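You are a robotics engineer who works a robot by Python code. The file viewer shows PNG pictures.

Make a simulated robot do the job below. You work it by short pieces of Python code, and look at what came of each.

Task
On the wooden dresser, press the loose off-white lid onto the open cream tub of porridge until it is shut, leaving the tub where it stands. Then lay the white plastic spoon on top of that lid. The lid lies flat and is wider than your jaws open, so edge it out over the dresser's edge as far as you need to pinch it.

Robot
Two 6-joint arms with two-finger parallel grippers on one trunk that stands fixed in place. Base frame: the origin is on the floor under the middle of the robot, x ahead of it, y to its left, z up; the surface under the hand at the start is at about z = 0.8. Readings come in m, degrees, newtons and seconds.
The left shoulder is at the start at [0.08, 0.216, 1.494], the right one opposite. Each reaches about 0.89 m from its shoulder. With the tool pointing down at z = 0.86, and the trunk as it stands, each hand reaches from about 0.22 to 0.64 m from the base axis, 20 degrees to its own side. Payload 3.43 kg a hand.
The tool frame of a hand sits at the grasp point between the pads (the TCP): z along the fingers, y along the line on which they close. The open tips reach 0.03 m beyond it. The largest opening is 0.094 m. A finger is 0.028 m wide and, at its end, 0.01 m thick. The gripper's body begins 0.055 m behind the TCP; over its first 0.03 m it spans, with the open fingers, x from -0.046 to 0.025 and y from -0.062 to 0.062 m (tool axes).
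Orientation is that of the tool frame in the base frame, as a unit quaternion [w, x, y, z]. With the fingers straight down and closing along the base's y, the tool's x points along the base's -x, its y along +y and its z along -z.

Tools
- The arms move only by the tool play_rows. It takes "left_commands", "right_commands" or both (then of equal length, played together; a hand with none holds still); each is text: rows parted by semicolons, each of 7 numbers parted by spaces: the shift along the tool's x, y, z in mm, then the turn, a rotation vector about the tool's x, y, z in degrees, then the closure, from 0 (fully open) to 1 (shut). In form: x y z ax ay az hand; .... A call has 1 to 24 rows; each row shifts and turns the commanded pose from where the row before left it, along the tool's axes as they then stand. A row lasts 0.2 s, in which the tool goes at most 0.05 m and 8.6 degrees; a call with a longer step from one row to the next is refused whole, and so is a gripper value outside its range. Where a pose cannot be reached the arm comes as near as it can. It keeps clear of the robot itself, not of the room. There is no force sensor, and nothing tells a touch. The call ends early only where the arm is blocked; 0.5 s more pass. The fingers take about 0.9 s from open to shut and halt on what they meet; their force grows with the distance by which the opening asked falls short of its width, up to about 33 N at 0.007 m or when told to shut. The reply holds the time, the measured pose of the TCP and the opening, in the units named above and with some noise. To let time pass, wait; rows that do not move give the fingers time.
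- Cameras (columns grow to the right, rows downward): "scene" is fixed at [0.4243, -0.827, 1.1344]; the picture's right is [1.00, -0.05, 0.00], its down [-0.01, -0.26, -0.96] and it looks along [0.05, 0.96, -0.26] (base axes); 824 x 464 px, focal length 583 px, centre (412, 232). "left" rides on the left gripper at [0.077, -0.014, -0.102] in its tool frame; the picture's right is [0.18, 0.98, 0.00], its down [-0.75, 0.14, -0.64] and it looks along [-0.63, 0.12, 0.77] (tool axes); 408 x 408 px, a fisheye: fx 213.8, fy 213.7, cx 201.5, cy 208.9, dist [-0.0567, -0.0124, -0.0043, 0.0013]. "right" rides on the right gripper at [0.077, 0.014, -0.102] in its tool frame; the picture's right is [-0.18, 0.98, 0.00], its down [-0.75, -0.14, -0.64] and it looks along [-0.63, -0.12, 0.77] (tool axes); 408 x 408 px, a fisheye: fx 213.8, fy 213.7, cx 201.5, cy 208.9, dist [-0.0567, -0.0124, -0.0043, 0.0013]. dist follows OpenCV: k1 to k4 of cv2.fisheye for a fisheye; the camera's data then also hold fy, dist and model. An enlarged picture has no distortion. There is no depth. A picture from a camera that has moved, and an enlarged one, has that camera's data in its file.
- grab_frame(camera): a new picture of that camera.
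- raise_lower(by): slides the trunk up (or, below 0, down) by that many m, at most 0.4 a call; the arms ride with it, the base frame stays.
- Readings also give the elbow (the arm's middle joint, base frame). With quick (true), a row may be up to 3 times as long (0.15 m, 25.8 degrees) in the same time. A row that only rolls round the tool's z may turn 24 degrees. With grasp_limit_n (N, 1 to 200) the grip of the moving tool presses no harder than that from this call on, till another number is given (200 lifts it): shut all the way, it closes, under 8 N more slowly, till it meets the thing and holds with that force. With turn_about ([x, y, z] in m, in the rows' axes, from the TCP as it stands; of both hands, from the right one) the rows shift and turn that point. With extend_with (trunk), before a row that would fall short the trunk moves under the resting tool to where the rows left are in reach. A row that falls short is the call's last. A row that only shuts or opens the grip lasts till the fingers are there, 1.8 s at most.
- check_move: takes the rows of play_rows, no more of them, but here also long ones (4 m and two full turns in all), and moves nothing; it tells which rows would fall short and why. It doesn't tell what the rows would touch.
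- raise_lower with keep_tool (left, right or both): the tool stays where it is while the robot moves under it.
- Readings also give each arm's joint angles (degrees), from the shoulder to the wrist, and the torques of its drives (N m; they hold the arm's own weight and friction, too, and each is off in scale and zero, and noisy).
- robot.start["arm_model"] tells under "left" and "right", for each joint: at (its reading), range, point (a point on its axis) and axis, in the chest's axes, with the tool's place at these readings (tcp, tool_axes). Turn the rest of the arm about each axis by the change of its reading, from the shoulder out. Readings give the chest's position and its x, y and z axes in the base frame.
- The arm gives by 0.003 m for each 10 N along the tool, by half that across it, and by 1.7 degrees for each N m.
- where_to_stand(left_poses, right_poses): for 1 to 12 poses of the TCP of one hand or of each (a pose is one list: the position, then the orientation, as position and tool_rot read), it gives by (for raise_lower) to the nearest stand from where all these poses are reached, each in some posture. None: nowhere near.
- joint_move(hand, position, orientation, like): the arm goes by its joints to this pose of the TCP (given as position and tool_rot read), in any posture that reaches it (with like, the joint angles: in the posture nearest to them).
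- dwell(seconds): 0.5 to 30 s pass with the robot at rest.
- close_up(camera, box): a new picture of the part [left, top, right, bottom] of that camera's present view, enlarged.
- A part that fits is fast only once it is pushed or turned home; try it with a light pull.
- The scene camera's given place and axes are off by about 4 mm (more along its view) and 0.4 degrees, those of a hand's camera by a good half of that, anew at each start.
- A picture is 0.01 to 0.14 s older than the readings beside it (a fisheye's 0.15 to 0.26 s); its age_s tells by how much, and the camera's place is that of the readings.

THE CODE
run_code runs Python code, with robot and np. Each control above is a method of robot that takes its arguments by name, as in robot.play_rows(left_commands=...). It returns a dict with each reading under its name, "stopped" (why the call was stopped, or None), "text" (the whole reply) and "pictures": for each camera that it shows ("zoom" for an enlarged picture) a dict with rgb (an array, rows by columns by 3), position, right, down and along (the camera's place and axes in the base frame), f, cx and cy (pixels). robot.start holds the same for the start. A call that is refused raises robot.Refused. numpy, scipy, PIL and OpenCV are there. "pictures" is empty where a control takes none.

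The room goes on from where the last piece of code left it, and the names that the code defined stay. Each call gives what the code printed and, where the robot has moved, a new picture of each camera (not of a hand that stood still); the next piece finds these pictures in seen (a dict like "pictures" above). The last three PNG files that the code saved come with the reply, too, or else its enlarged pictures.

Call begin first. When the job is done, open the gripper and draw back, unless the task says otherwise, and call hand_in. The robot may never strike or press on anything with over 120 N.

Request:
begin()

```text
The code runs in /workdir/runs/start0.
time_s: 0.0
left_position: [0.5661, 0.3192, 1.0304]
left_tool_rot: [0.0, 0.0, 1.0, 0.0]
left_gripper_width: 0.094
left_joint angles: [12.1, 24.3, 0.0, 82.7, 0.0, -107.1, -12.1]
left_joint torques: [0.66, 14.22, -0.5, 8.38, 0.0, 0.07, -0.05]
left_elbow: [0.2569, 0.2534, 1.1778]
right_position: [0.5897, -0.2439, 1.0809]
right_tool_rot: [0.001, 0.001, 1.0, 0.0]
right_gripper_width: 0.0939
right_joint angles: [3.1, 28.4, 0.0, 85.3, 0.0, -113.7, -3.1]
right_joint torques: [-0.51, 17.35, -0.12, 8.11, -0.09, 0.22, -0.1]
right_elbow: [0.2864, -0.2284, 1.1907]
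trunk travel left (down, up): [-0.825, 0.015]
chest position: [0.0003, -0.0006, 1.4933]
chest axes: [[1.0, 0.0, -0.0003], [0.0, 1.0, 0.0], [0.0003, 0.0, 1.0]]
at 0 s; pictures: scene, right, left
```

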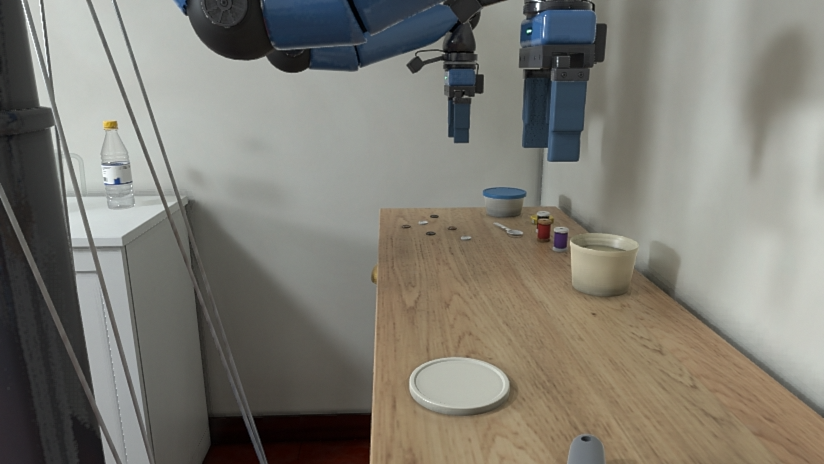

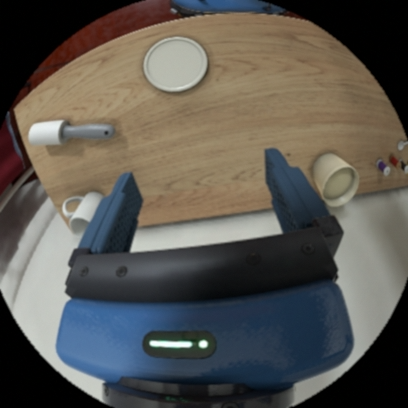

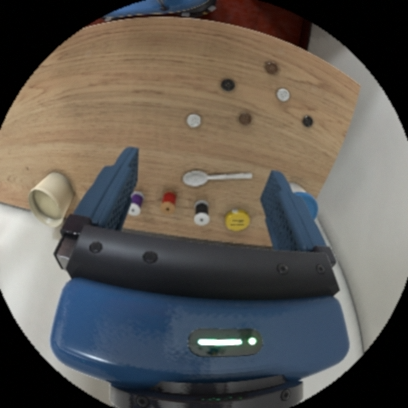

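```python
import json
s=robot.start
for k,v in s.items():
    if k!='pictures': print(k, v)
for c,p in s['pictures'].items():
    print(c,{k:(v if k!='rgb' else v.shape) for k,v in p.items()})
from PIL import Image
z=robot.close_up(camera='scene',box=[380,320,560,440]); print({k:(v if k!='rgb' else v.shape) for k,v in z['pictures']['zoom'].items()})
Image.fromarray(z['pictures']['zoom']['rgb']).save('a.png')
z2=robot.close_up(camera='scene',box=[470,170,670,310])
Image.fromarray(z2['pictures']['zoom']['rgb']).save('b.png')
print(z2['text'])
```

```text
stopped None
text time_s: 0.0
left_position: [0.5661, 0.3192, 1.0304]
left_tool_rot: [0.0, 0.0, 1.0, 0.0]
left_gripper_width: 0.094
left_joint angles: [12.1, 24.3, 0.0, 82.7, 0.0, -107.1, -12.1]
left_joint torques: [0.66, 14.22, -0.5, 8.38, 0.0, 0.07, -0.05]
left_elbow: [0.2569, 0.2534, 1.1778]
right_position: [0.5897, -0.2439, 1.0809]
right_tool_rot: [0.001, 0.001, 1.0, 0.0]
right_gripper_width: 0.0939
right_joint angles: [3.1, 28.4, 0.0, 85.3, 0.0, -113.7, -3.1]
right_joint torques: [-0.51, 17.35, -0.12, 8.11, -0.09, 0.22, -0.1]
right_elbow: [0.2864, -0.2284, 1.1907]
trunk travel left (down, up): [-0.825, 0.015]
chest position: [0.0003, -0.0006, 1.4933]
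chest axes: [[1.0, 0.0, -0.0003], [0.0, 1.0, 0.0], [0.0003, 0.0, 1.0]]
time_s 0.0
left_position [0.5661, 0.3192, 1.0304]
left_tool_rot [0.0, 0.0, 1.0, 0.0]
left_gripper_width 0.094
left_joint angles [12.1, 24.3, 0.0, 82.7, 0.0, -107.1, -12.1]
left_joint torques [0.66, 14.22, -0.5, 8.38, 0.0, 0.07, -0.05]
left_elbow [0.2569, 0.2534, 1.1778]
right_position [0.5897, -0.2439, 1.0809]
right_tool_rot [0.001, 0.001, 1.0, 0.0]
right_gripper_width 0.0939
right_joint angles [3.1, 28.4, 0.0, 85.3, 0.0, -113.7, -3.1]
right_joint torques [-0.51, 17.35, -0.12, 8.11, -0.09, 0.22, -0.1]
right_elbow [0.2864, -0.2284, 1.1907]
trunk travel left (down, up) [-0.825, 0.015]
chest position [0.0003, -0.0006, 1.4933]
chest axes [[1.0, 0.0, -0.0003], [0.0, 1.0, 0.0], [0.0003, 0.0, 1.0]]
arm_model {'left': {'at': [12.14, 24.31, 0.0, 82.75, 0.0, -107.05, -12.14], 'range': [[-107.0, 107.0], [-66.0, 124.0], [0.0, 0.0], [2.0, 147.0], [-164.0, 164.0], [-115.0, 115.0], [-172.0, 172.0]], 'point': [[0.0795, 0.2156, 0.1021], [0.0796, 0.2156, 0.0002], [0.1234, 0.225, -0.0988], [0.2585, 0.2541, -0.3148], [0.3641, 0.2768, -0.3203], [0.5659, 0.3202, -0.2569], [0.5659, 0.3202, -0.3269]], 'axis': [[-0.0003, 0.0, 1.0], [0.2103, -0.9776, 0.0], [0.0, 0.0, 0.0], [0.2103, -0.9776, 0.0], [-0.9346, -0.201, -0.2936], [0.2103, -0.9776, 0.0], [-0.0003, -0.0001, 1.0]], 'slides': [False, False, False, False, False, False, False], 'tcp': [0.566, 0.3202, -0.4619], 'tool_axes': [[-1.0, 0.0, -0.0003], [0.0, 1.0, 0.0001], [0.0003, 0.0001, -1.0]]}, 'right': {'at': [3.12, 28.36, 0.0, 85.33, 0.0, -113.69, -3.12], 'range': [[-107.0, 107.0], [-66.0, 124.0], [0.0, 0.0], [2.0, 147.0], [-164.0, 164.0], [-115.0, 115.0], [-172.0, 172.0]], 'point': [[0.0795, -0.2157, 0.1021], [0.0796, -0.2157, 0.0002], [0.1312, -0.2185, -0.0954], [0.2841,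 -0.2268, -0.3011], [0.3918, -0.2327, -0.2941], [0.5893, -0.2434, -0.2073], [0.5893, -0.2434, -0.2773]], 'axis': [[0.0003, 0.0, -1.0], [-0.0544, -0.9985, 0.0], [0.0, 0.0, 0.0], [-0.0544, -0.9985, 0.0], [0.9143, -0.0498, 0.402], [-0.0545, -0.9985, 0.0], [0.0002, -0.0001, -1.0]], 'slides': [False, False, False, False, False, False, False], 'tcp': [0.5893, -0.2434, -0.4123], 'tool_axes': [[-1.0, 0.0, -0.0002], [0.0, 1.0, -0.0001], [0.0002, -0.0001, -1.0]]}}
scene {'position': array([ 0.4243, -0.827 ,  1.1344]), 'right': array([ 0.9989, -0.0472,  0.    ]), 'down': array([-0.0124, -0.2624, -0.9649]), 'along': array([ 0.0455,  0.9638, -0.2627]), 'f': 583.4, 'cx': 412.0, 'cy': 232.0, 'age_s': 0.028, 'rgb': (464, 824, 3)}
right {'position': array([ 0.5146, -0.2293,  1.1816]), 'right': array([1.826e-01, 9.832e-01, 2.000e-04]), 'down': array([ 0.7549, -0.1403,  0.6407]), 'along': array([ 0.6299, -0.1169, -0.7678]), 'f': 213.8, 'cx': 201.5, 'cy': 208.9, 'fy': 213.7, 'dist': array([-0.0567, -0.0124, -0.0043,  0.0013]), 'model': 'fisheye', 'age_s': 0.2, 'rgb': (408, 408, 3)}
left {'position': array([0.4904, 0.3066, 1.1348]), 'right': array([-0.1832,  0.9831, -0.    ]), 'down': array([0.7534, 0.1405, 0.6423]), 'along': array([ 0.6314,  0.1177, -0.7664]), 'f': 213.8, 'cx': 201.5, 'cy': 208.9, 'fy': 213.7, 'dist': array([-0.0567, -0.0124, -0.0043,  0.0013]), 'model': 'fisheye', 'age_s': 0.242, 'rgb': (408, 408, 3)}
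{'position': array([ 0.4243, -0.827 ,  1.1344]), 'right': array([ 0.9989, -0.0472,  0.    ]), 'down': array([-0.0124, -0.2624, -0.9649]), 'along': array([ 0.0455,  0.9638, -0.2627]), 'f': 2255.9, 'cx': 187.7, 'cy': -340.3, 'age_s': 0.028, 'rgb': (464, 824, 3)}
3.31 times; it has an f, cx and cy of its own
at 0 s; pictures: a.png, b.png
```

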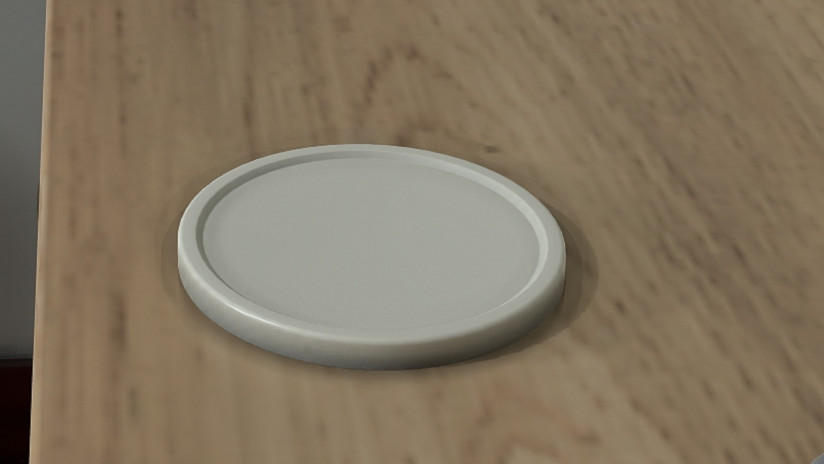

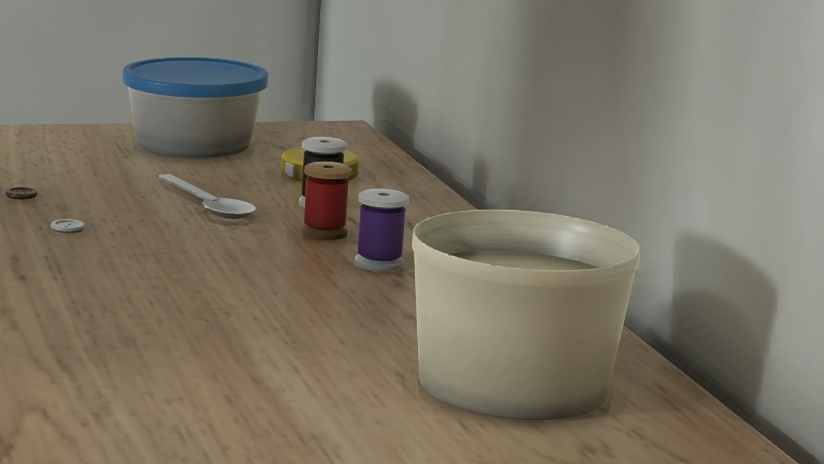

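```python
import cv2
from scipy.spatial.transform import Rotation as Rot
from scipy.optimize import least_squares
from PIL import Image, ImageDraw
np.set_printoptions(precision=4,suppress=True)
def ray(p,u,v):
    if p.get('model')=='fisheye':
        K=np.array([[p['f'],0,p['cx']],[0,p['fy'],p['cy']],[0,0,1.]])
        xd=np.array([(u-p['cx'])/p['f'],(v-p['cy'])/p['fy']]); td=np.linalg.norm(xd); k=p['dist']; t=td
        for i in range(30):
            t=t-(t*(1+k[0]*t**2+k[1]*t**4+k[2]*t**6+k[3]*t**8)-td)/(1+3*k[0]*t**2+5*k[1]*t**4+7*k[2]*t**6+9*k[3]*t**8)
        d=np.r_[xd/max(td,1e-9)*np.sin(t),np.cos(t)]
    else:
        d=np.array([(u-p['cx'])/p['f'],(v-p['cy'])/p.get('fy',p['f']),1.])
    w=d[0]*np.array(p['right'])+d[1]*np.array(p['down'])+d[2]*np.array(p['along'])
    return w/np.linalg.norm(w)
def onz(p,u,v,z):
    d=ray(p,u,v); o=np.array(p['position']); return o+d*(z-o[2])/d[2]
def proj(p,X):
    X=np.atleast_2d(X)-np.array(p['position'])
    c=np.stack([X@np.array(p['right']),X@np.array(p['down']),X@np.array(p['along'])],1)
    if p.get('model')=='fisheye':
        r=np.linalg.norm(c[:,:2],axis=1); t=np.arctan2(r,c[:,2]); k=p['dist']
        td=t*(1+k[0]*t**2+k[1]*t**4+k[2]*t**6+k[3]*t**8)
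        return np.stack([p['cx']+p['f']*c[:,0]/r*td,p['cy']+p['fy']*c[:,1]/r*td],1)
    return np.stack([p['cx']+p['f']*c[:,0]/c[:,2],p['cy']+p.get('fy',p['f'])*c[:,1]/c[:,2]],1)
def tri(obs):
    A=np.zeros((3,3));b=np.zeros(3)
    for p,u,v in obs:
        d=ray(p,u,v);M=np.eye(3)-np.outer(d,d);A+=M;b+=M@np.array(p['position'])
    X=np.linalg.solve(A,b)
    return X,[float(np.linalg.norm(np.cross(X-np.array(p['position']),ray(p,u,v)))) for p,u,v in obs]
def zoom(cam,box,name=None):
    z=robot.close_up(camera=cam,box=[int(b) for b in box])['pictures']['zoom']
    if name: Image.fromarray(z['rgb']).save(name)
    return z
S0=robot.start['pictures']
zl_scene=z['pictures']['zoom']; zt_scene=z2['pictures']['zoom']
zr_lid=zoom('right',[130,20,220,110],'a.png')
zr_tub=zoom('right',[295,135,385,225],'b.png')
zl_sp=zoom('left',[160,120,280,240],'c.png')
print({k:v for k,v in zr_lid.items() if k!='rgb'}, zr_lid['rgb'].shape)
print(tri([(S0['scene'],459,381),(S0['right'],175,64)]))
print(tri([(S0['scene'],604,241),(S0['right'],341,185),(S0['left'],46,205)]))
print(tri([(S0['scene'],466,238),(S0['left'],194,121)]))
```

```text
{'position': array([ 0.5146, -0.2293,  1.1816]), 'right': array([0.1826, 0.9832, 0.0002]), 'down': array([ 0.7549, -0.1403,  0.6407]), 'along': array([ 0.6299, -0.1169, -0.7678]), 'f': 397.9, 'cx': 292.3, 'cy': 610.1, 'age_s': 0.2} (408, 408, 3)
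(array([ 0.5022, -0.2709,  0.8172]), [0.0013762874236522976, 0.0013762874236525583])
(array([0.7606, 0.027 , 0.8735]), [0.009886736827466313, 0.006261680488694196, 0.006348688946751966])
(array([0.5869, 0.3123, 0.8093]), [0.0016332515545792023, 0.001633251554579296])
at 0 s; pictures: a.png, b.png, c.png
```

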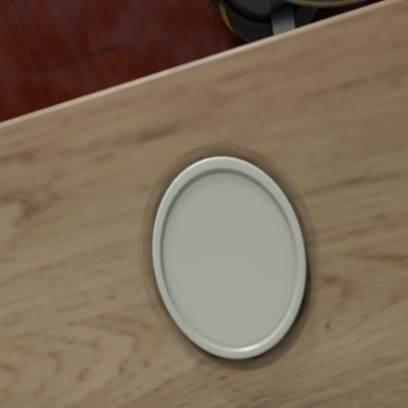

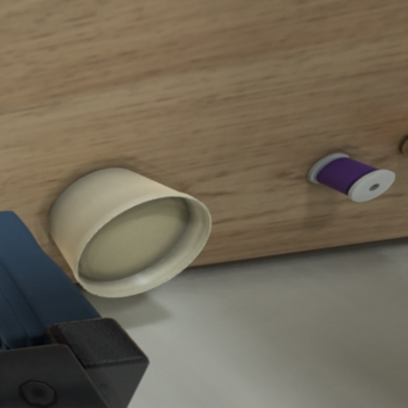

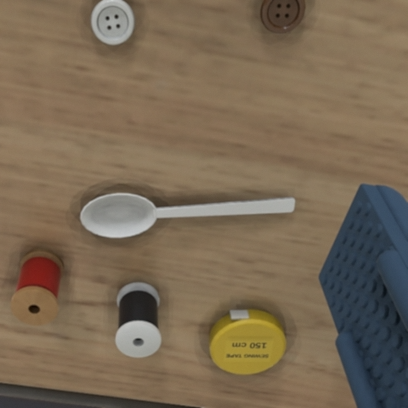

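```python
def contour(mask,seed):
    n,lab=cv2.connectedComponents(mask.astype(np.uint8))
    m=(lab==lab[seed[1],seed[0]]).astype(np.uint8)
    cs,_=cv2.findContours(m,cv2.RETR_EXTERNAL,cv2.CHAIN_APPROX_NONE)
    return max(cs,key=len)[:,0,:].astype(float)
def lidmask(rgb,th=0.2):
    f=cv2.GaussianBlur(rgb,(3,3),0).astype(float)
    return ((f[...,0]-f[...,2])/(f[...,0]+1))<th
c1=contour(lidmask(zl_scene['rgb'],0.23),(370,240)); c2=contour(lidmask(zr_lid['rgb'],0.23),(230,260))
def sil(p,circles):
    a=np.linspace(0,2*np.pi,180,endpoint=False)
    P=np.vstack([np.c_[c[0]+c[3]*np.cos(a),c[1]+c[3]*np.sin(a),np.full_like(a,c[2])] for c in circles])
    return cv2.convexHull(proj(p,P).astype(np.float32))
def sres(p,circles,pts):
    h=sil(p,circles)
    return np.array([cv2.pointPolygonTest(h,(float(u),float(v)),True) for u,v in pts])
def f(x):
    C=[(x[0],x[1],x[2],x[4]),(x[0],x[1],x[3],x[4])]
    return np.r_[sres(zl_scene,C,c1[::6])/4,sres(zr_lid,C,c2[::3])]
r=least_squares(f,[0.502,-0.27,0.805,0.815,0.052],diff_step=1e-4,loss='soft_l1',x_scale=0.01); print(r.x,np.std(r.fun))
im=Image.fromarray(zl_scene['rgb']);d=ImageDraw.Draw(im)
for u,v in c1: d.point((u,v),fill=(255,0,0))
im.save('a.png')
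zz=r.x[2]
for zz in (0.80,0.805,0.81):
  print(zz)
  for uv in [(379,210),(376,300),(373,400),(370,460)]: print(onz(S0['scene'],*uv,zz))
  for uv in [(0,123),(200,60),(385,0)]: print(' r',onz(zr_lid,*uv,zz))
  for uv in [(47,0),(30,460)]: print(' s',onz(zl_scene,*uv,zz))
```

```text
[ 0.502  -0.2711  0.8105  0.8181  0.0529] 0.7989170382935589
0.8
[0.4087 0.6157 0.8   ]
[0.4086 0.0074 0.8   ]
[ 0.4089 -0.2756  0.8   ]
[ 0.408  -0.3751  0.8   ]
 r [ 0.4093 -0.3934  0.8   ]
 r [ 0.4093 -0.2641  0.8   ]
 r [ 0.4088 -0.1579  0.8   ]
 s [ 0.409  -0.0676  0.8   ]
 s [ 0.4084 -0.3439  0.8   ]
0.805
[0.409  0.5941 0.805 ]
[ 0.4089 -0.0051  0.805 ]
[ 0.4092 -0.2838  0.805 ]
[ 0.4082 -0.3818  0.805 ]
 r [ 0.4107 -0.3912  0.805 ]
 r [ 0.4107 -0.2637  0.805 ]
 r [ 0.4102 -0.1589  0.805 ]
 s [ 0.4092 -0.0789  0.805 ]
 s [ 0.4087 -0.3511  0.805 ]
0.81
[0.4092 0.5725 0.81  ]
[ 0.4091 -0.0175  0.81  ]
[ 0.4094 -0.2921  0.81  ]
[ 0.4085 -0.3886  0.81  ]
 r [ 0.4121 -0.3891  0.81  ]
 r [ 0.4121 -0.2632  0.81  ]
 r [ 0.4116 -0.1598  0.81  ]
 s [ 0.4095 -0.0903  0.81  ]
 s [ 0.4089 -0.3584  0.81  ]
at 0 s; pictures: a.png
```

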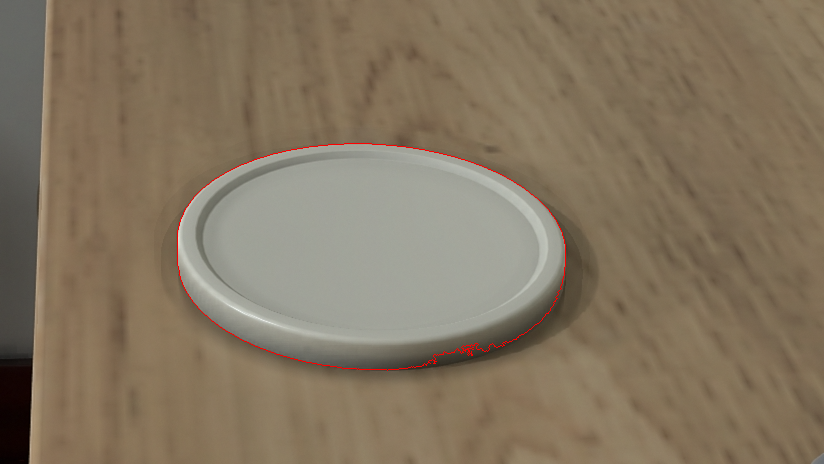

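```python
from scipy.spatial.transform import Slerp
ST={'last':robot.start}
GR={'left':0.0,'right':0.0}
def q2R(q): return Rot.from_quat([q[1],q[2],q[3],q[0]])
def R2q(R):
    q=R.as_quat(); return [float(q[3]),float(q[0]),float(q[1]),float(q[2])]
def pose(h):
    s=ST['last']; return np.array(s[h+'_position']),q2R(s[h+'_tool_rot'])
def upd(r):
    if 'left_position' in r or 'right_position' in r:
        d=dict(ST['last']); d.update(r); ST['last']=d
    return r
def Rzy(z,y):
    z=np.array(z,float);z/=np.linalg.norm(z);y=np.array(y,float);y-=z*(y@z);y/=np.linalg.norm(y)
    return Rot.from_matrix(np.c_[np.cross(y,z),y,z])
DOWN=Rzy([0,0,-1],[0,1,0])
def mkrows(p0,R0,p1,R1,g,step=0.03,astep=6,n=None):
    p1=np.array(p1,float); w=(R0.inv()*R1).as_rotvec()
    if n is None: n=max(1,int(np.ceil(np.linalg.norm(p1-p0)/step)),int(np.ceil(np.degrees(np.linalg.norm(w))/astep)))
    rows=[];R=R0
    for i in range(n):
        d=R.inv().apply((p1-p0)/n)*1000
        rows.append(list(d)+list(np.degrees(w/n))+[g]); R=R*Rot.from_rotvec(w/n)
    return rows
def txt(rows): return '; '.join(' '.join('%.4f'%v for v in r) for r in rows)
def show(h):
    p,R=pose(h); s=ST['last']; M=R.as_matrix()
    print(h,'p',p,'z',M[:,2].round(3),'y',M[:,1].round(3),'w',s[h+'_gripper_width'],'q',s[h+'_joint angles'],'tq',s[h+'_joint torques'])
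def play(h,rows,**kw):
    for i in range(0,len(rows),24):
        r=upd(robot.play_rows(**{h+'_commands':txt(rows[i:i+24])},**kw))
        if r['stopped']: print('STOPPED',r['stopped'],'\n',r['text']); return r
    return r
def goto(h,p=None,R=None,g=None,step=0.03,astep=6,quiet=False,**kw):
    p0,R0=pose(h)
    if p is None:p=p0
    if R is None:R=R0
    if g is not None: GR[h]=g
    r=play(h,mkrows(p0,R0,p,R,GR[h],step,astep),**kw)
    if not quiet: show(h)
    return r
def check(h,wps):
    p0,R0=pose(h);rows=[]
    for p,R in wps:
        rows+=mkrows(p0,R0,p,R,GR[h],n=1);p0,R0=np.array(p,float),R
    return robot.check_move(**{h+'_commands':txt(rows)})['text']
def grab(c,name=None):
    p=robot.grab_frame(camera=c)['pictures'][c]
    if name: Image.fromarray(p['rgb']).save(name)
    return p
r=upd(robot.raise_lower(by=-0.12,keep_tool='both')); print(r['text'])
print(check('right',[([0.38,-0.27,0.98],DOWN)]))
print(check('left',[([0.64,0.06,1.0],DOWN)]))
```

```text
time_s: 0.9
left_position: [0.5661, 0.3192, 1.0303]
left_tool_rot: [0.0, 0.0, 1.0, 0.0]
left_gripper_width: 0.094
left_joint angles: [12.1, 24.6, 0.0, 83.8, 0.0, -108.4, -12.1]
left_joint torques: [0.83, 14.1, -0.45, 8.79, 0.04, 0.07, -0.07]
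left_elbow: [0.2596, 0.2552, 1.1689]
right_position: [0.5901, -0.2439, 1.0809]
right_tool_rot: [0.001, 0.001, 1.0, 0.0]
right_gripper_width: 0.0939
right_joint angles: [3.1, 28.8, 0.0, 86.1, 0.0, -114.9, -3.1]
right_joint torques: [0.4, 16.52, 0.25, 7.93, -0.07, 0.35, -0.13]
right_elbow: [0.2858, -0.2247, 1.1859]
right hand out of reach, approached as far as the arm can: row 1
trunk travel left (down, up): [-0.815, 0.025]
chest position: [0.0005, -0.0005, 1.4853]
chest axes: [[1.0, 0.0, -0.0002], [0.0, 1.0, 0.0], [0.0002, 0.0, 1.0]]
right hand would fall short: row 1 (row 1: joint 5 at its end (1 is at the shoulder); short by 0.211 m and 0.0 degrees; another posture of the arm reaches the last pose; with extend_with the robot looks for a place from which the rows are in reach)
every row is in reach
at 1 s; pictures: scene
```

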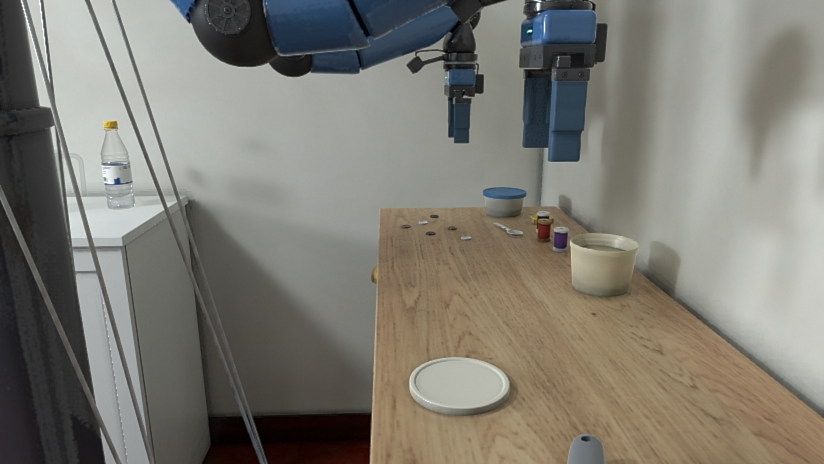

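```python
AM=robot.start['arm_model']
def fk(h,q,cz,pts=False):
    m=AM[h]; P=np.array(m['point']);A=np.array(m['axis']); t=np.array(m['tcp']); 
    R=Rot.identity(); o=np.zeros(3); out=[]
    for i in range(7):
        out.append(R.apply(P[i])+o+[0,0,cz])
        if i==2: continue
        a=A[i]/np.linalg.norm(A[i]); Ri=Rot.from_rotvec(a*np.radians(q[i]-m['at'][i]))
        o=o+R.apply(P[i]-Ri.apply(P[i])); R=R*Ri
    p=R.apply(t)+o+[0,0,cz]; Rt=R*Rot.from_matrix(np.array(m['tool_axes']).T)
    return (p,Rt,np.array(out)) if pts else (p,Rt)
def ik(h,p,R,cz,q0):
    idx=[0,1,3,4,5,6]; rg=np.array(AM[h]['range'])[idx]
    def f(x):
        q=np.zeros(7);q[idx]=x;pp,RR=fk(h,q,cz); return np.r_[(pp-p)*1000,np.degrees((RR.inv()*R).as_rotvec())*3]
    x0=np.clip(np.array(q0,float)[idx],rg[:,0]+.01,rg[:,1]-.01)
    r=least_squares(f,x0,bounds=(rg[:,0],rg[:,1]),max_nfev=60)
    q=np.zeros(7);q[idx]=r.x
    return q.round(1),round(float(np.linalg.norm(r.fun)),1)
def cz(): return ST['last']['chest position'][2]
def qq(h): return ST['last'][h+'_joint angles']
print(fk('right',qq('right'),cz())[0],fk('left',qq('left'),cz())[0])
def HZ(yaw,pitch=0,up=1):
    y,pt=np.radians(yaw),np.radians(pitch)
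    z=[np.cos(y)*np.cos(pt),np.sin(y)*np.cos(pt),-np.sin(pt)]
    return Rzy(z,[0,0,up])
for c in (1.485,1.4,1.3,1.2):
    print('chest',c)
    print(' push0',ik('right',[0.56,-0.27,0.84],DOWN,c,qq('right')))
    print(' push1',ik('right',[0.47,-0.27,0.84],DOWN,c,qq('right')))
    for up in (1,-1):
      print(' pinch',up,ik('right',[0.36,-0.27,0.81],HZ(0,0,up),c,[0,-20,0,80,0,30,90*up]))
      print(' place',up,ik('right',[0.695,0.0,0.89],HZ(25,0,up),c,[-20,20,0,60,0,20,90*up]))
    print(' press',ik('right',[0.76,0.03,0.91],DOWN,c,qq('right')),ik('left',[0.76,0.03,0.91],DOWN,c,qq('left')))
    print(' spoon',ik('left',[0.66,0.38,0.835],DOWN,c,qq('left')))
```

```text
[ 0.5896 -0.2432  1.081 ] [0.5662 0.3199 1.0317]
chest 1.485
 push0 (array([  6.5,  25.9,   0. ,  46.7,   0. , -72.6,  -6.5]), 0.0)
 push1 (array([  7.9,   7.9,   0. ,  73.1,   0. , -81. ,  -7.9]), 0.0)
 pinch 1 (array([ 35.8,  -2.6,   0. ,  22.3, -37.5,  74.1, 101.8]), 0.0)
 place 1 (array([-17.2,  32.9,   0. ,  12.5, -11.5,  35.5,  98.2]), 46.0)
 pinch -1 (array([ 35.8,  -2.6,   0. ,  22.3, -37.5,  74.1, -78.1]), 0.0)
 place -1 (array([-17.2,  32.9,   0. ,  12.5, -11.5,  35.5, -81.8]), 46.0)
 press (array([-19.8,  54. ,   0. ,  12.5,   0. , -47.1,  19.8]), 94.5) (array([-15.3,  53.7,   0. ,  12.5,   0. , -49. ,  15.3]), 82.2)
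 spoon (array([ 15.8,  45.8,   0. ,  12.5,   0. , -48.1, -15.8]), 49.4)
chest 1.4
 push0 (array([  6.5,  21.1,   0. ,  70. ,   0. , -91.2,  -6.5]), 0.0)
 push1 (array([  7.9,   6. ,   0. ,  90.9,   0. , -96.9,  -7.9]), 0.0)
 pinch 1 (array([ 35.8, -24. ,   0. ,  70.9, -46.6,  53.7, 122. ]), 0.0)
 place 1 (array([-16.7,  29.2,   0. ,  25.9, -14.3,  35.7, 101.7]), 0.0)
 pinch -1 (array([ 35.8, -24. ,   0. ,  70.9, -46.6,  53.7, -58. ]), 0.0)
 place -1 (array([-16.7,  29.2,   0. ,  26. , -14.3,  35.7, -78.3]), 0.0)
 press (array([-19.8,  60.6,   0. ,  12.5,   0. , -58.3,  19.8]), 65.2) (array([-15.3,  60.5,   0. ,  12.5,   0. , -60.7,  15.3]), 53.2)
 spoon (array([ 15.8,  52.8,   0. ,  12.5,   0. , -62.2, -15.8]), 13.1)
chest 1.3
 push0 (array([   6.5,   22.1,    0. ,   86.5,    0. , -108.7,   -6.5]), 0.0)
 push1 (array([   7.9,    8.4,    0. ,  106. ,    0. , -114.5,   -7.9]), 0.0)
 pinch 1 (array([ 35.8, -34.9,   0. ,  99. , -58.9,  43.1, 140.4]), 0.0)
 place 1 (array([-16.7,  16.3,   0. ,  67.2, -52.2,  10.5, 141.7]), 0.0)
 pinch -1 (array([ 35.8, -34.9,   0. ,  99. , -58.9,  43.1, -39.6]), 0.0)
 place -1 (array([-16.7,  16.3,   0. ,  67.2, -52.2,  10.5, -38.3]), 0.0)
 press (array([-19.8,  68.8,   0. ,  12.5,   0. , -71.1,  19.8]), 41.8) (array([-15.3,  68.8,   0. ,  12.5,   0. , -73.9,  15.3]), 29.9)
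 spoon (array([ 15.8,  45.7,   0. ,  44.9,   0. , -90.6, -15.8]), 0.0)
chest 1.2
 push0 (array([   6.5,   23.1,    0. ,  100.5,    0. , -115. ,   -6.5]), 31.7)
 push1 (array([   7.9,    6.8,    0. ,  122.2,    0. , -115. ,   -7.9]), 48.2)
 pinch 1 (array([ 35.8, -41.5,   0. , 121. , -75.8,  37.1, 162.4]), 0.0)
 place 1 (array([-16.7,  15.1,   0. ,  86.9,  35. , -14.6,  55.9]), 0.0)
 pinch -1 (array([ 35.8, -41.5,   0. , 121. , -75.8,  37.1, -17.6]), 0.0)
 place -1 (array([ -16.7,   15.1,    0. ,   86.9,   35. ,  -14.6, -124.1]), 0.0)
 press (array([-19.8,  77.1,   0. ,  12.5,   0. , -82.3,  19.8]), 28.8) (array([-15.3,  77.1,   0. ,  12.5,   0. , -85.2,  15.3]), 17.1)
 spoon (array([  15.8,   46.8,    0. ,   60.9,    0. , -107.7,  -15.8]), 0.0)
at 1 s; pictures: none, as the robot has not moved
```

```python
print(check('right',[([0.56,-0.26,0.97],DOWN),([0.38,-0.27,0.95],DOWN)]))
goto('right',[0.56,-0.26,0.97],DOWN)
goto('right',[0.38,-0.27,0.95],DOWN)
goto('left',[0.64,0.06,1.01],DOWN)
robot.dwell(seconds=0.5)
V={}
V['r1']=grab('right');V['l1']=grab('left')
uv=proj(V['l1'],[0.76,0.03,0.85])[0];print(uv)
V['l1_tub']=zoom('left',[uv[0]-60,uv[1]-60,uv[0]+60,uv[1]+60],'a.png')
uv=proj(V['r1'],[0.50,-0.27,0.81])[0];print(uv)
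V['r1_lid']=zoom('right',[uv[0]-60,uv[1]-60,uv[0]+60,uv[1]+60],'b.png')
```

```text
every row is in reach
right p [ 0.5594 -0.2587  0.9693] z [ 0.  0. -1.] y [0.002 1.    0.   ] w 0.0939 q [5.3, 20.6, 0.0, 78.9, 0.0, -99.5, -5.3] tq [-0.35, 15.85, -0.04, 8.27, -0.06, 0.24, -0.08]
right p [ 0.3809 -0.272   0.9502] z [ 0.002 -0.    -1.   ] y [0.002 1.    0.   ] w 0.0939 q [10.6, -7.7, 0.0, 110.5, 0.0, -102.7, -10.6] tq [-1.1, 6.53, -0.1, 7.6, -0.14, 0.12, -0.05]
left p [0.6409 0.061  1.0119] z [ 0.  0. -1.] y [0. 1. 0.] w 0.094 q [-15.4, 40.2, 0.0, 53.5, 0.0, -93.8, 15.5] tq [1.0, 17.57, -0.4, 8.61, 0.15, 0.09, -0.08]
[167.4345 192.2968]
[218.5934 204.2956]
at 7 s; pictures: scene, right, left, a.png, b.png
```

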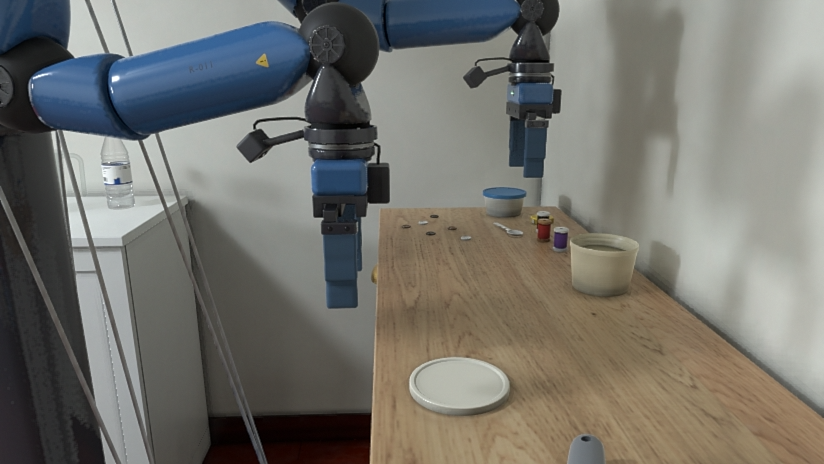

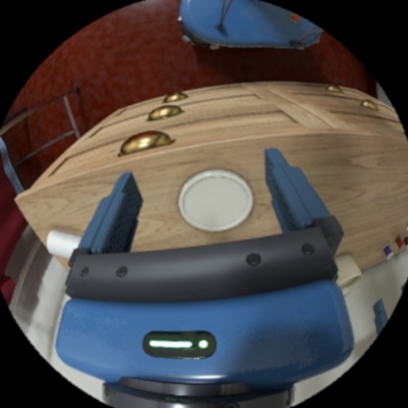

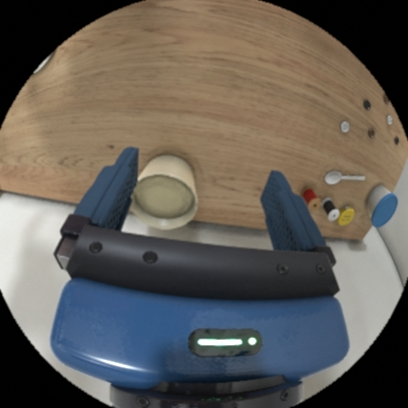

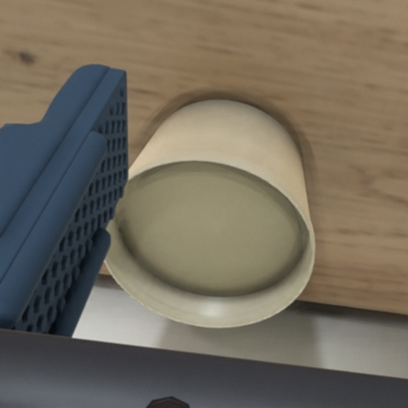

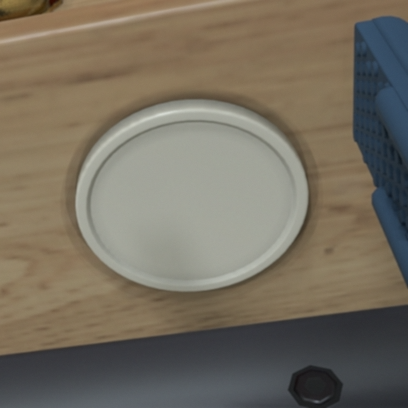

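```python
c3=contour(lidmask(V['r1_lid']['rgb'],0.2),(190,200))
def f(x):
    C=[(x[0],x[1],x[2],x[4]),(x[0],x[1],x[3],x[4])]
    return np.r_[sres(zr_lid,C,c2[::3]),sres(V['r1_lid'],C,c3[::4])]
r=least_squares(f,[0.502,-0.27,0.805,0.815,0.052],diff_step=1e-4,loss='soft_l1',x_scale=0.01); print('lid wrist only',r.x,np.std(r.fun))
for x in (0.40,0.41,0.42):
    for uv in [(120,154),(146,135),(175,143)]:
        d=ray(V['r1'],*uv);o=V['r1']['position'];print(x,o+d*(x-o[0])/d[0])
goto('left',[0.64,0.01,1.0],DOWN)
robot.dwell(seconds=0.5)
V['l2']=grab('left')
uv=proj(V['l2'],[0.76,0.03,0.85])[0];print(uv)
V['l2_tub']=zoom('left',[uv[0]-45,uv[1]-40,uv[0]+45,uv[1]+50],'a.png')
V['s_tub']=zoom('scene',[535,225,673,303],'b.png')
V['r1_edge']=zoom('right',[100,70,300,190],'c.png')
```

```text
lid wrist only [ 0.5019 -0.273   0.8018  0.8083  0.0544] 0.9267150343160641
0.4 [ 0.4    -0.393   0.7903]
0.4 [ 0.4    -0.367   0.7314]
0.4 [ 0.4    -0.3104  0.7992]
0.41 [ 0.41   -0.4074  0.7624]
0.41 [ 0.41   -0.3786  0.6972]
0.41 [ 0.41   -0.3159  0.7721]
0.42 [ 0.42   -0.4219  0.7344]
0.42 [ 0.42   -0.3903  0.6629]
0.42 [ 0.42   -0.3215  0.7451]
left p [0.6389 0.013  0.9993] z [-0.002  0.    -1.   ] y [0. 1. 0.] w 0.094 q [-20.2, 44.3, 0.0, 43.9, 0.0, -88.2, 20.2] tq [0.95, 18.59, -0.29, 8.57, 0.12, 0.13, -0.08]
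[199.8904 201.9178]
at 9 s; pictures: scene, left, a.png, b.png, c.png
```

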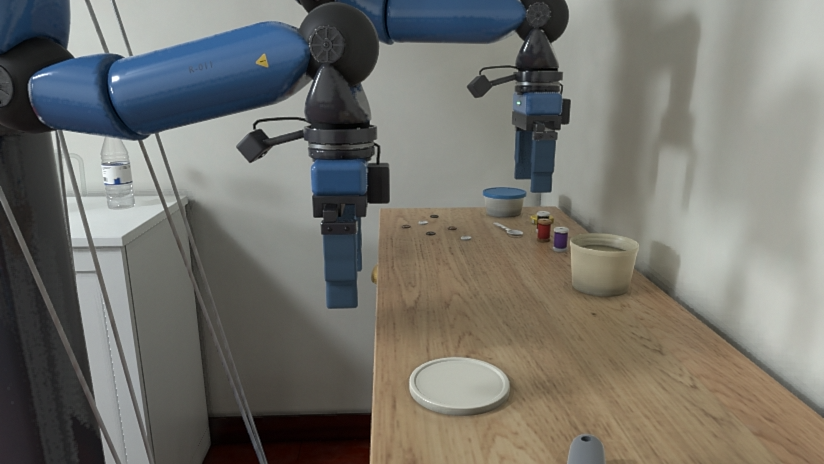

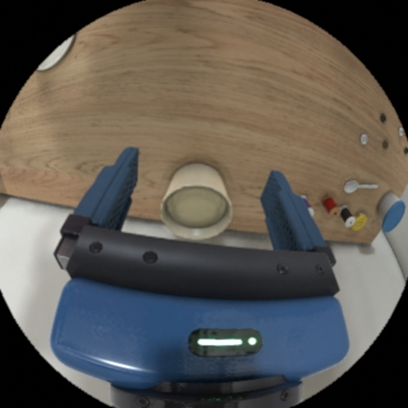

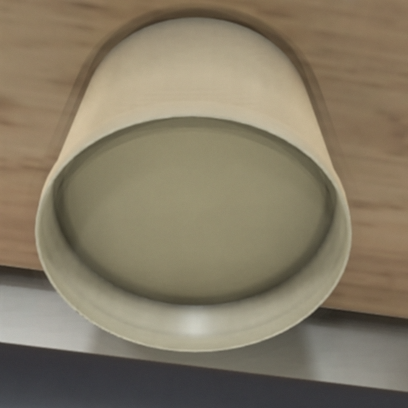

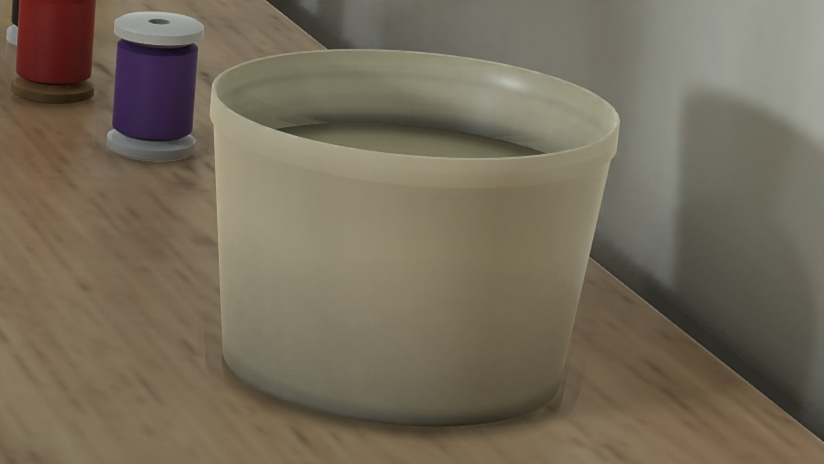

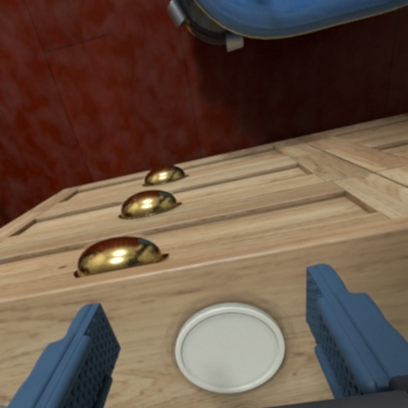

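```python
rimL=[(195,116),(35,230),(351,228),(195,351),(100,137),(290,141),(100,326),(300,321)]
rimS=[(211,92),(619,120),(370,49),(460,157),(280,132),(560,151),(280,56),(520,69)]
botL=[(195,17),(130,33),(260,33)]
botS=[(440,425),(300,407),(530,412),(240,379)]
def f(x):
    T=[(x[0],x[1],x[2],x[3])];B=[(x[0],x[1],x[4],x[5])]
    return np.r_[sres(V['l2_tub'],T,rimL),sres(V['s_tub'],T,rimS),sres(V['l2_tub'],B,botL),sres(V['s_tub'],B,botS)]
r=least_squares(f,[0.76,0.03,0.875,0.05,0.805,0.043],diff_step=1e-4,x_scale=0.01); print('tub',r.x,r.fun.round(1))
for zt in (0.87,0.875,0.88):
  for p,pts in ((V['l2_tub'],rimL),(V['s_tub'],rimS)):
    r=least_squares(lambda x:sres(p,[(x[0],x[1],zt,x[2])],pts),[0.76,0.03,0.05],diff_step=1e-4,x_scale=0.01); print(zt,r.x,np.std(r.fun))
CMD={h:pose(h) for h in ('left','right')}
CMD={h:(CMD[h][0],DOWN) for h in CMD}
def go(h,p=None,R=None,g=None,step=0.03,astep=6,quiet=False,n=None,**kw):
    p0,R0=CMD[h]
    p=p0 if p is None else np.array(p,float)
    R=R0 if R is None else R
    if g is not None: GR[h]=g
    r=play(h,mkrows(p0,R0,p,R,GR[h],step,astep,n),**kw)
    if r['stopped']: CMD[h]=pose(h)
    else: CMD[h]=(p,R)
    if not quiet:
        show(h); pm,Rm=pose(h); print('   err mm',((pm-p)*1000).round(1),'deg',np.degrees((Rm*R.inv()).as_rotvec()).round(2))
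    return r
def grip(h,g,**kw):
    GR[h]=g; r=play(h,[[0,0,0,0,0,0,g]],**kw); print('width',ST['last'][h+'_gripper_width']); return r
grip('right',1.0)
go('right',[0.60,-0.272,0.95])
go('right',[0.60,-0.272,0.86])
```

```text
tub [0.7609 0.0251 0.8821 0.0503 0.8097 0.0439] [-1.6  0.9 -1.1  3.6 -1.6 -2.5  4.7  2.5  2.9 -5.  -2.   2.   1.9  1.
  1.2 -1.1  0.2 -0.1 -0.7 -0.4 -1.  -0.2  2.1]
0.87 [0.7701 0.0269 0.0526] 0.6985662239972622
0.87 [0.7783 0.0668 0.0529] 0.896262012115344
0.875 [0.7657 0.0262 0.0515] 0.6985494402945825
0.875 [0.7716 0.0499 0.0519] 0.8962068423566993
0.88 [0.7613 0.0255 0.0503] 0.6985535902624602
0.88 [0.765  0.033  0.0509] 0.8962260660479187
width 0.0
right p [ 0.6006 -0.2709  0.9504] z [-0.004 -0.    -1.   ] y [-0.006  1.     0.   ] w 0.0 q [6.0, 28.3, 0.0, 63.1, 0.0, -91.6, -6.4] tq [0.16, 16.66, -0.82, 8.68, -0.02, 0.36, -0.13]
   err mm [0.6 1.1 0.4] deg [0.   0.23 0.34]
right p [ 0.6006 -0.2717  0.8589] z [-0.002 -0.    -1.   ] y [-0.006  1.     0.   ] w 0.0 q [6.0, 35.0, 0.0, 35.1, 0.0, -70.1, -6.4] tq [0.41, 17.7, -0.28, 7.41, -0.16, 0.15, -0.12]
   err mm [ 0.6  0.3 -1.1] deg [0.   0.11 0.34]
at 14 s; pictures: scene, right
```

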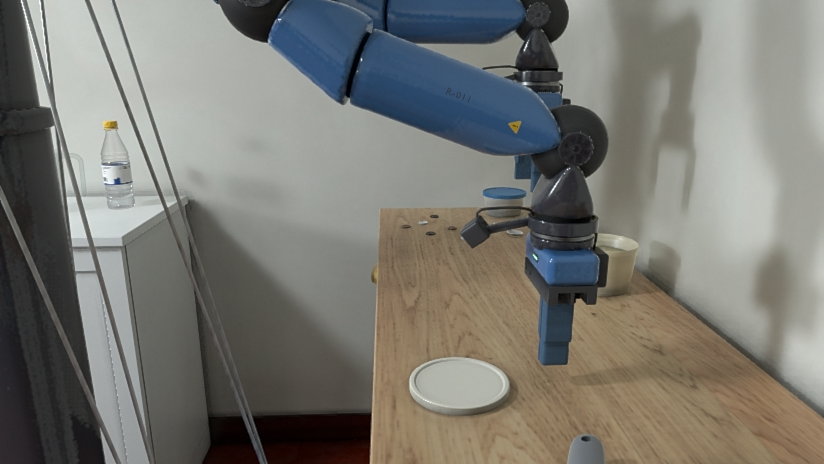

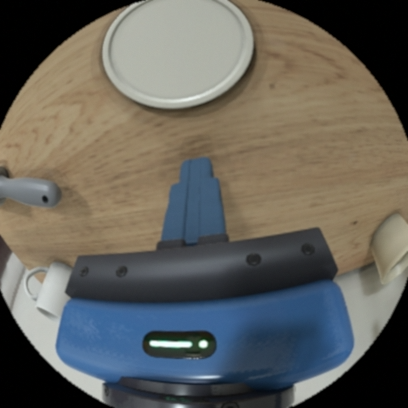

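```python
V['r2']=grab('right')
c4=contour(lidmask(V['r2']['rgb'],0.2),(175,50)); c4=c4[(c4[:,1]>6)]
go('right',[0.60,-0.272,0.846],quiet=True)
for zc in np.arange(0.844,0.825,-0.002):
    go('right',[0.60,-0.272,zc],quiet=True)
    p,R=pose('right'); tq=ST['last']['right_joint torques']
    print(round(zc,4),p,round((p[2]-zc)*1000,1),tq)
    if p[2]-zc>0.0012 or tq[1]<12: break
go('right',[0.60,-0.272,0.85])
```

```text
0.844 [ 0.601  -0.273   0.8427] -1.3 [0.29, 18.16, 0.02, 7.39, -0.11, 0.23, -0.13]
0.842 [ 0.5996 -0.2711  0.841 ] -1.0 [-0.09, 17.94, -0.15, 6.43, -0.02, 0.22, -0.14]
0.84 [ 0.6003 -0.272   0.8392] -0.8 [0.36, 18.77, -0.24, 6.94, -0.13, 0.31, -0.19]
0.838 [ 0.5991 -0.2714  0.8372] -0.8 [0.34, 18.14, 0.22, 6.23, -0.06, 0.23, -0.05]
0.836 [ 0.5994 -0.2715  0.8364] 0.4 [-0.19, 19.53, -0.07, 7.11, -0.08, 0.18, -0.12]
0.834 [ 0.5995 -0.2715  0.8366] 2.6 [0.11, 18.8, -0.1, 6.52, 0.02, 0.25, -0.14]
right p [ 0.5983 -0.2711  0.8535] z [-0.002 -0.    -1.   ] y [-0.006  1.     0.   ] w 0.0 q [6.1, 35.6, 0.0, 32.4, 0.0, -68.1, -6.5] tq [-0.07, 17.8, -0.19, 6.71, -0.03, 0.25, -0.05]
   err mm [-1.7  0.9  3.5] deg [0.   0.11 0.34]
at 18 s; pictures: scene, right
```

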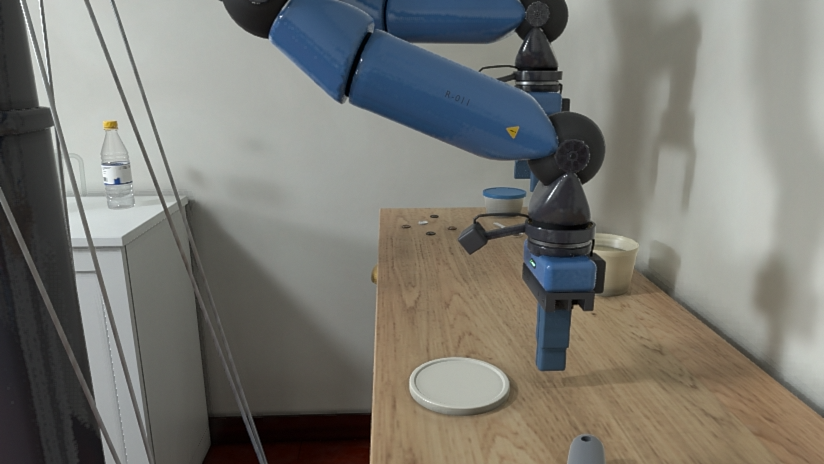

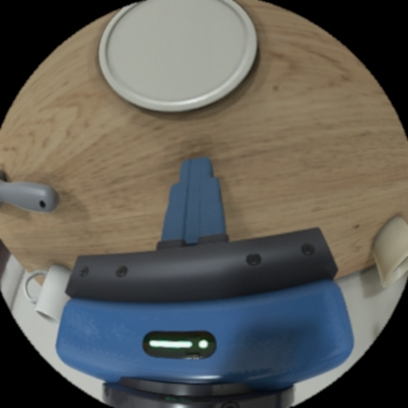

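```python
ZT=0.8065
for nm,p,c in (('r0',zr_lid,c2[::3]),('r1',V['r1_lid'],c3[::4]),('r2',V['r2'],c4[::3]),('s',zl_scene,c1[::6])):
    r=least_squares(lambda x:sres(p,[(x[0],x[1],ZT,x[2]),(x[0],x[1],ZT+0.0085,x[2])],c),[0.502,-0.27,0.052],diff_step=1e-4,loss='soft_l1',x_scale=0.01); print(nm,r.x,np.std(r.fun))
for uv in [(0,123),(200,60),(385,0)]: print(' r0',onz(zr_lid,*uv,ZT))
for uv in [(0,41),(120,19),(220,0)]: print(' r1',onz(V['r1_lid'],*uv,ZT))
grip('right',0.58)
goto('right',[0.585,-0.272,0.85],DOWN)
goto('right',[0.578,-0.272,0.8395],DOWN)
V['s']=zoom('scene',[380,290,620,425],'a.png')
```

```text
r0 [ 0.5021 -0.2715  0.0534] 0.32030400147532934
r1 [ 0.4972 -0.2732  0.0525] 0.3891004469288561
r2 [ 0.4028 -0.3166  0.1499] 25.962268578940943
s [ 0.5013 -0.2653  0.0534] 3.1444485978280508
 r0 [ 0.4111 -0.3906  0.8065]
 r0 [ 0.4111 -0.2636  0.8065]
 r0 [ 0.4106 -0.1592  0.8065]
 r1 [ 0.4062 -0.3349  0.8065]
 r1 [ 0.4061 -0.287   0.8065]
 r1 [ 0.4058 -0.2486  0.8065]
width 0.0388
right p [ 0.5853 -0.2713  0.8504] z [ 0.002 -0.    -1.   ] y [0.002 1.    0.   ] w 0.0388 q [6.3, 31.1, 0.0, 40.4, 0.0, -71.5, -6.2] tq [-0.14, 17.41, -1.12, 7.66, -0.07, 0.33, -0.14]
right p [ 0.5782 -0.2721  0.8416] z [ 0.002 -0.    -1.   ] y [0.002 1.    0.   ] w 0.0388 q [6.5, 30.7, 0.0, 39.0, 0.0, -69.7, -6.3] tq [-0.64, 16.86, 0.0, 7.43, 0.0, 0.23, 0.02]
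at 20 s; pictures: scene, right, a.png
```

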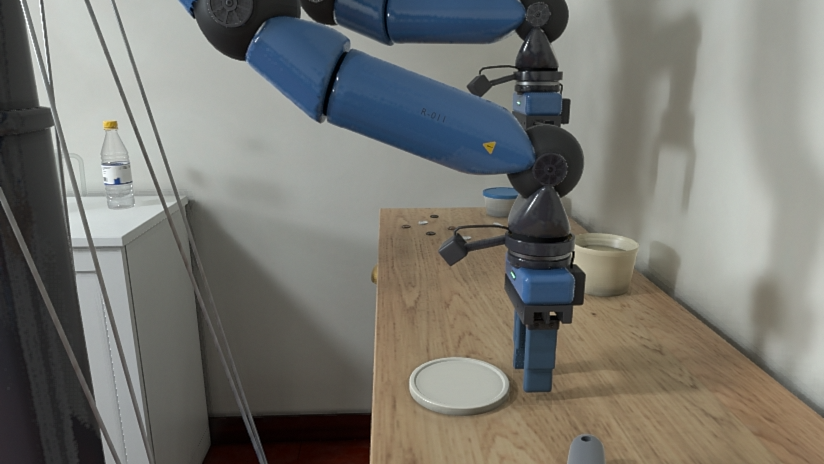

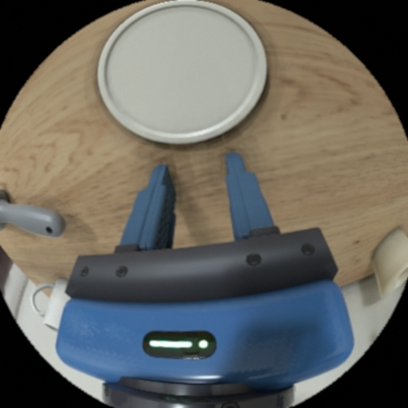

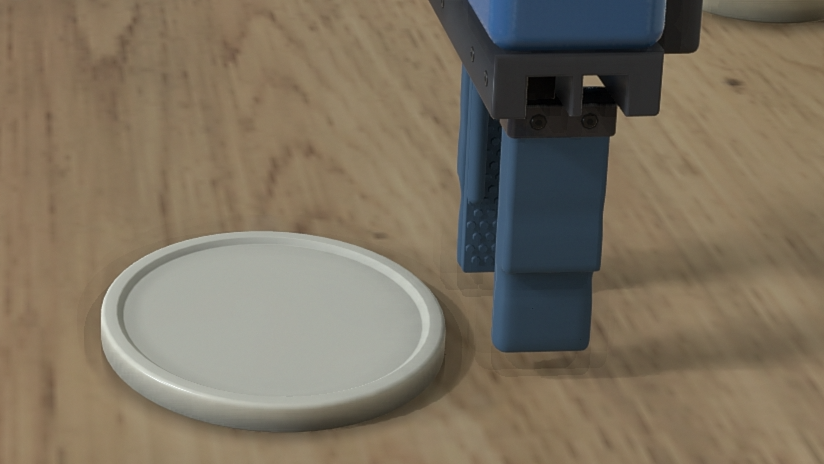

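```python
def settle(n=3,pr=True):
    rs=[robot.dwell(seconds=0.5) for i in range(n)]
    d=dict(rs[-1])
    for h in ('left','right'):
        P=np.array([r[h+'_position'] for r in rs]); d[h+'_position']=P.mean(0)
        d[h+'_tool_rot']=R2q(Rot.concatenate([q2R(r[h+'_tool_rot']) for r in rs]).mean())
        d[h+'_joint torques']=np.mean([r[h+'_joint torques'] for r in rs],0).round(2).tolist()
        if pr: print(h,P.mean(0),P.std(0))
    upd(d)
settle(5)
goto('right',[0.574,-0.272,0.8395],DOWN,step=0.005)
goto('right',[0.525,-0.272,0.8395],DOWN,step=0.005)
V['s']=zoom('scene',[340,300,580,435],'a.png')
```

```text
left [0.6395 0.0104 0.9983] [0. 0. 0.]
right [ 0.5783 -0.2719  0.8414] [0. 0. 0.]
right p [ 0.5744 -0.2714  0.8391] z [ 0.  0. -1.] y [0.002 1.    0.   ] w 0.0388 q [6.5, 29.6, 0.0, 40.4, 0.0, -70.1, -6.4] tq [0.45, 16.13, -0.52, 7.5, -0.03, 0.23, -0.09]
right p [ 0.5253 -0.2738  0.8385] z [ 0.  0. -1.] y [-0.006  1.     0.   ] w 0.0388 q [7.4, 17.9, 0.0, 59.3, 0.0, -77.2, -7.8] tq [-0.04, 14.1, -0.44, 7.88, -0.05, 0.25, -0.04]
at 26 s; pictures: scene, right, a.png
```

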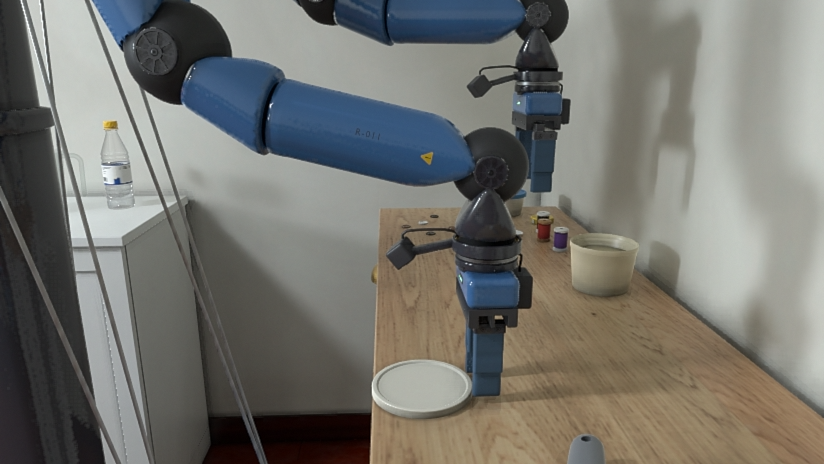

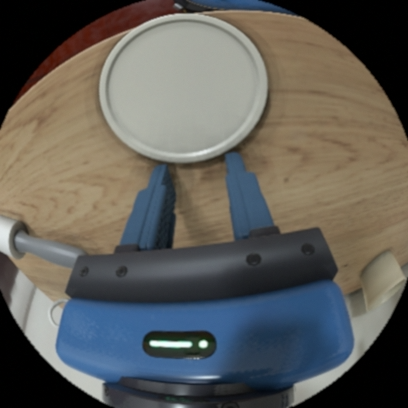

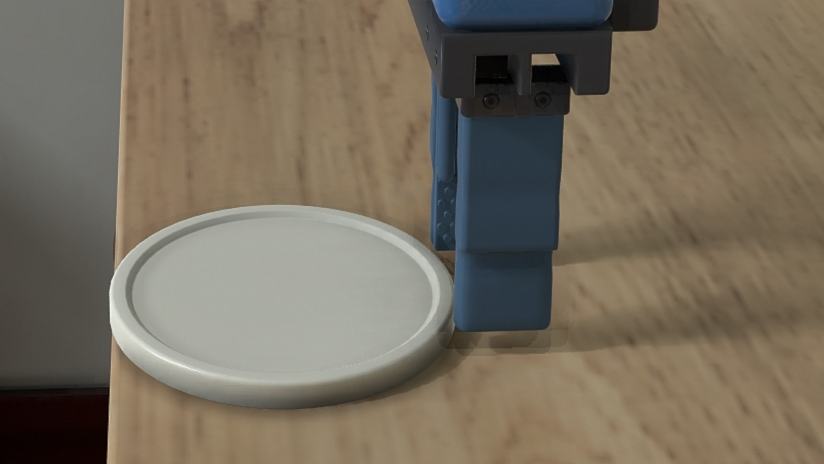

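```python
goto('right',[0.494,-0.273,0.839],DOWN,step=0.004)
goto('right',[0.502,-0.273,0.842],DOWN,step=0.004)
goto('right',[0.502,-0.273,0.93],DOWN)
robot.dwell(seconds=0.5)
V['r3']=grab('right')
uv=proj(V['r3'],[0.432,-0.273,0.81])[0];print(uv)
V['s3']=zoom('scene',[300,320,480,430],'a.png')
V['r3_lid']=zoom('right',[uv[0]-65,max(0,uv[1]-65),uv[0]+65,uv[1]+65],'b.png')
```

```text
right p [ 0.4928 -0.2727  0.8386] z [ 0.  0. -1.] y [0.002 1.    0.   ] w 0.0388 q [7.8, 11.9, 0.0, 68.0, 0.0, -79.9, -7.7] tq [-0.08, 12.86, 0.21, 7.53, 0.01, 0.33, -0.15]
right p [ 0.5035 -0.2734  0.8434] z [-0.002  0.    -1.   ] y [ 0.002  1.    -0.   ] w 0.0388 q [7.7, 13.5, 0.0, 66.3, 0.0, -79.8, -7.6] tq [-0.95, 12.95, -0.28, 7.61, -0.13, 0.14, -0.1]
right p [ 0.5001 -0.2734  0.9301] z [ 0.  0. -1.] y [0.002 1.    0.   ] w 0.0388 q [7.7, 10.8, 0.0, 85.8, 0.0, -96.6, -7.6] tq [0.47, 12.17, -0.77, 8.4, -0.08, 0.28, -0.13]
[188.7498  72.1713]
at 30 s; pictures: scene, right, a.png, b.png
```

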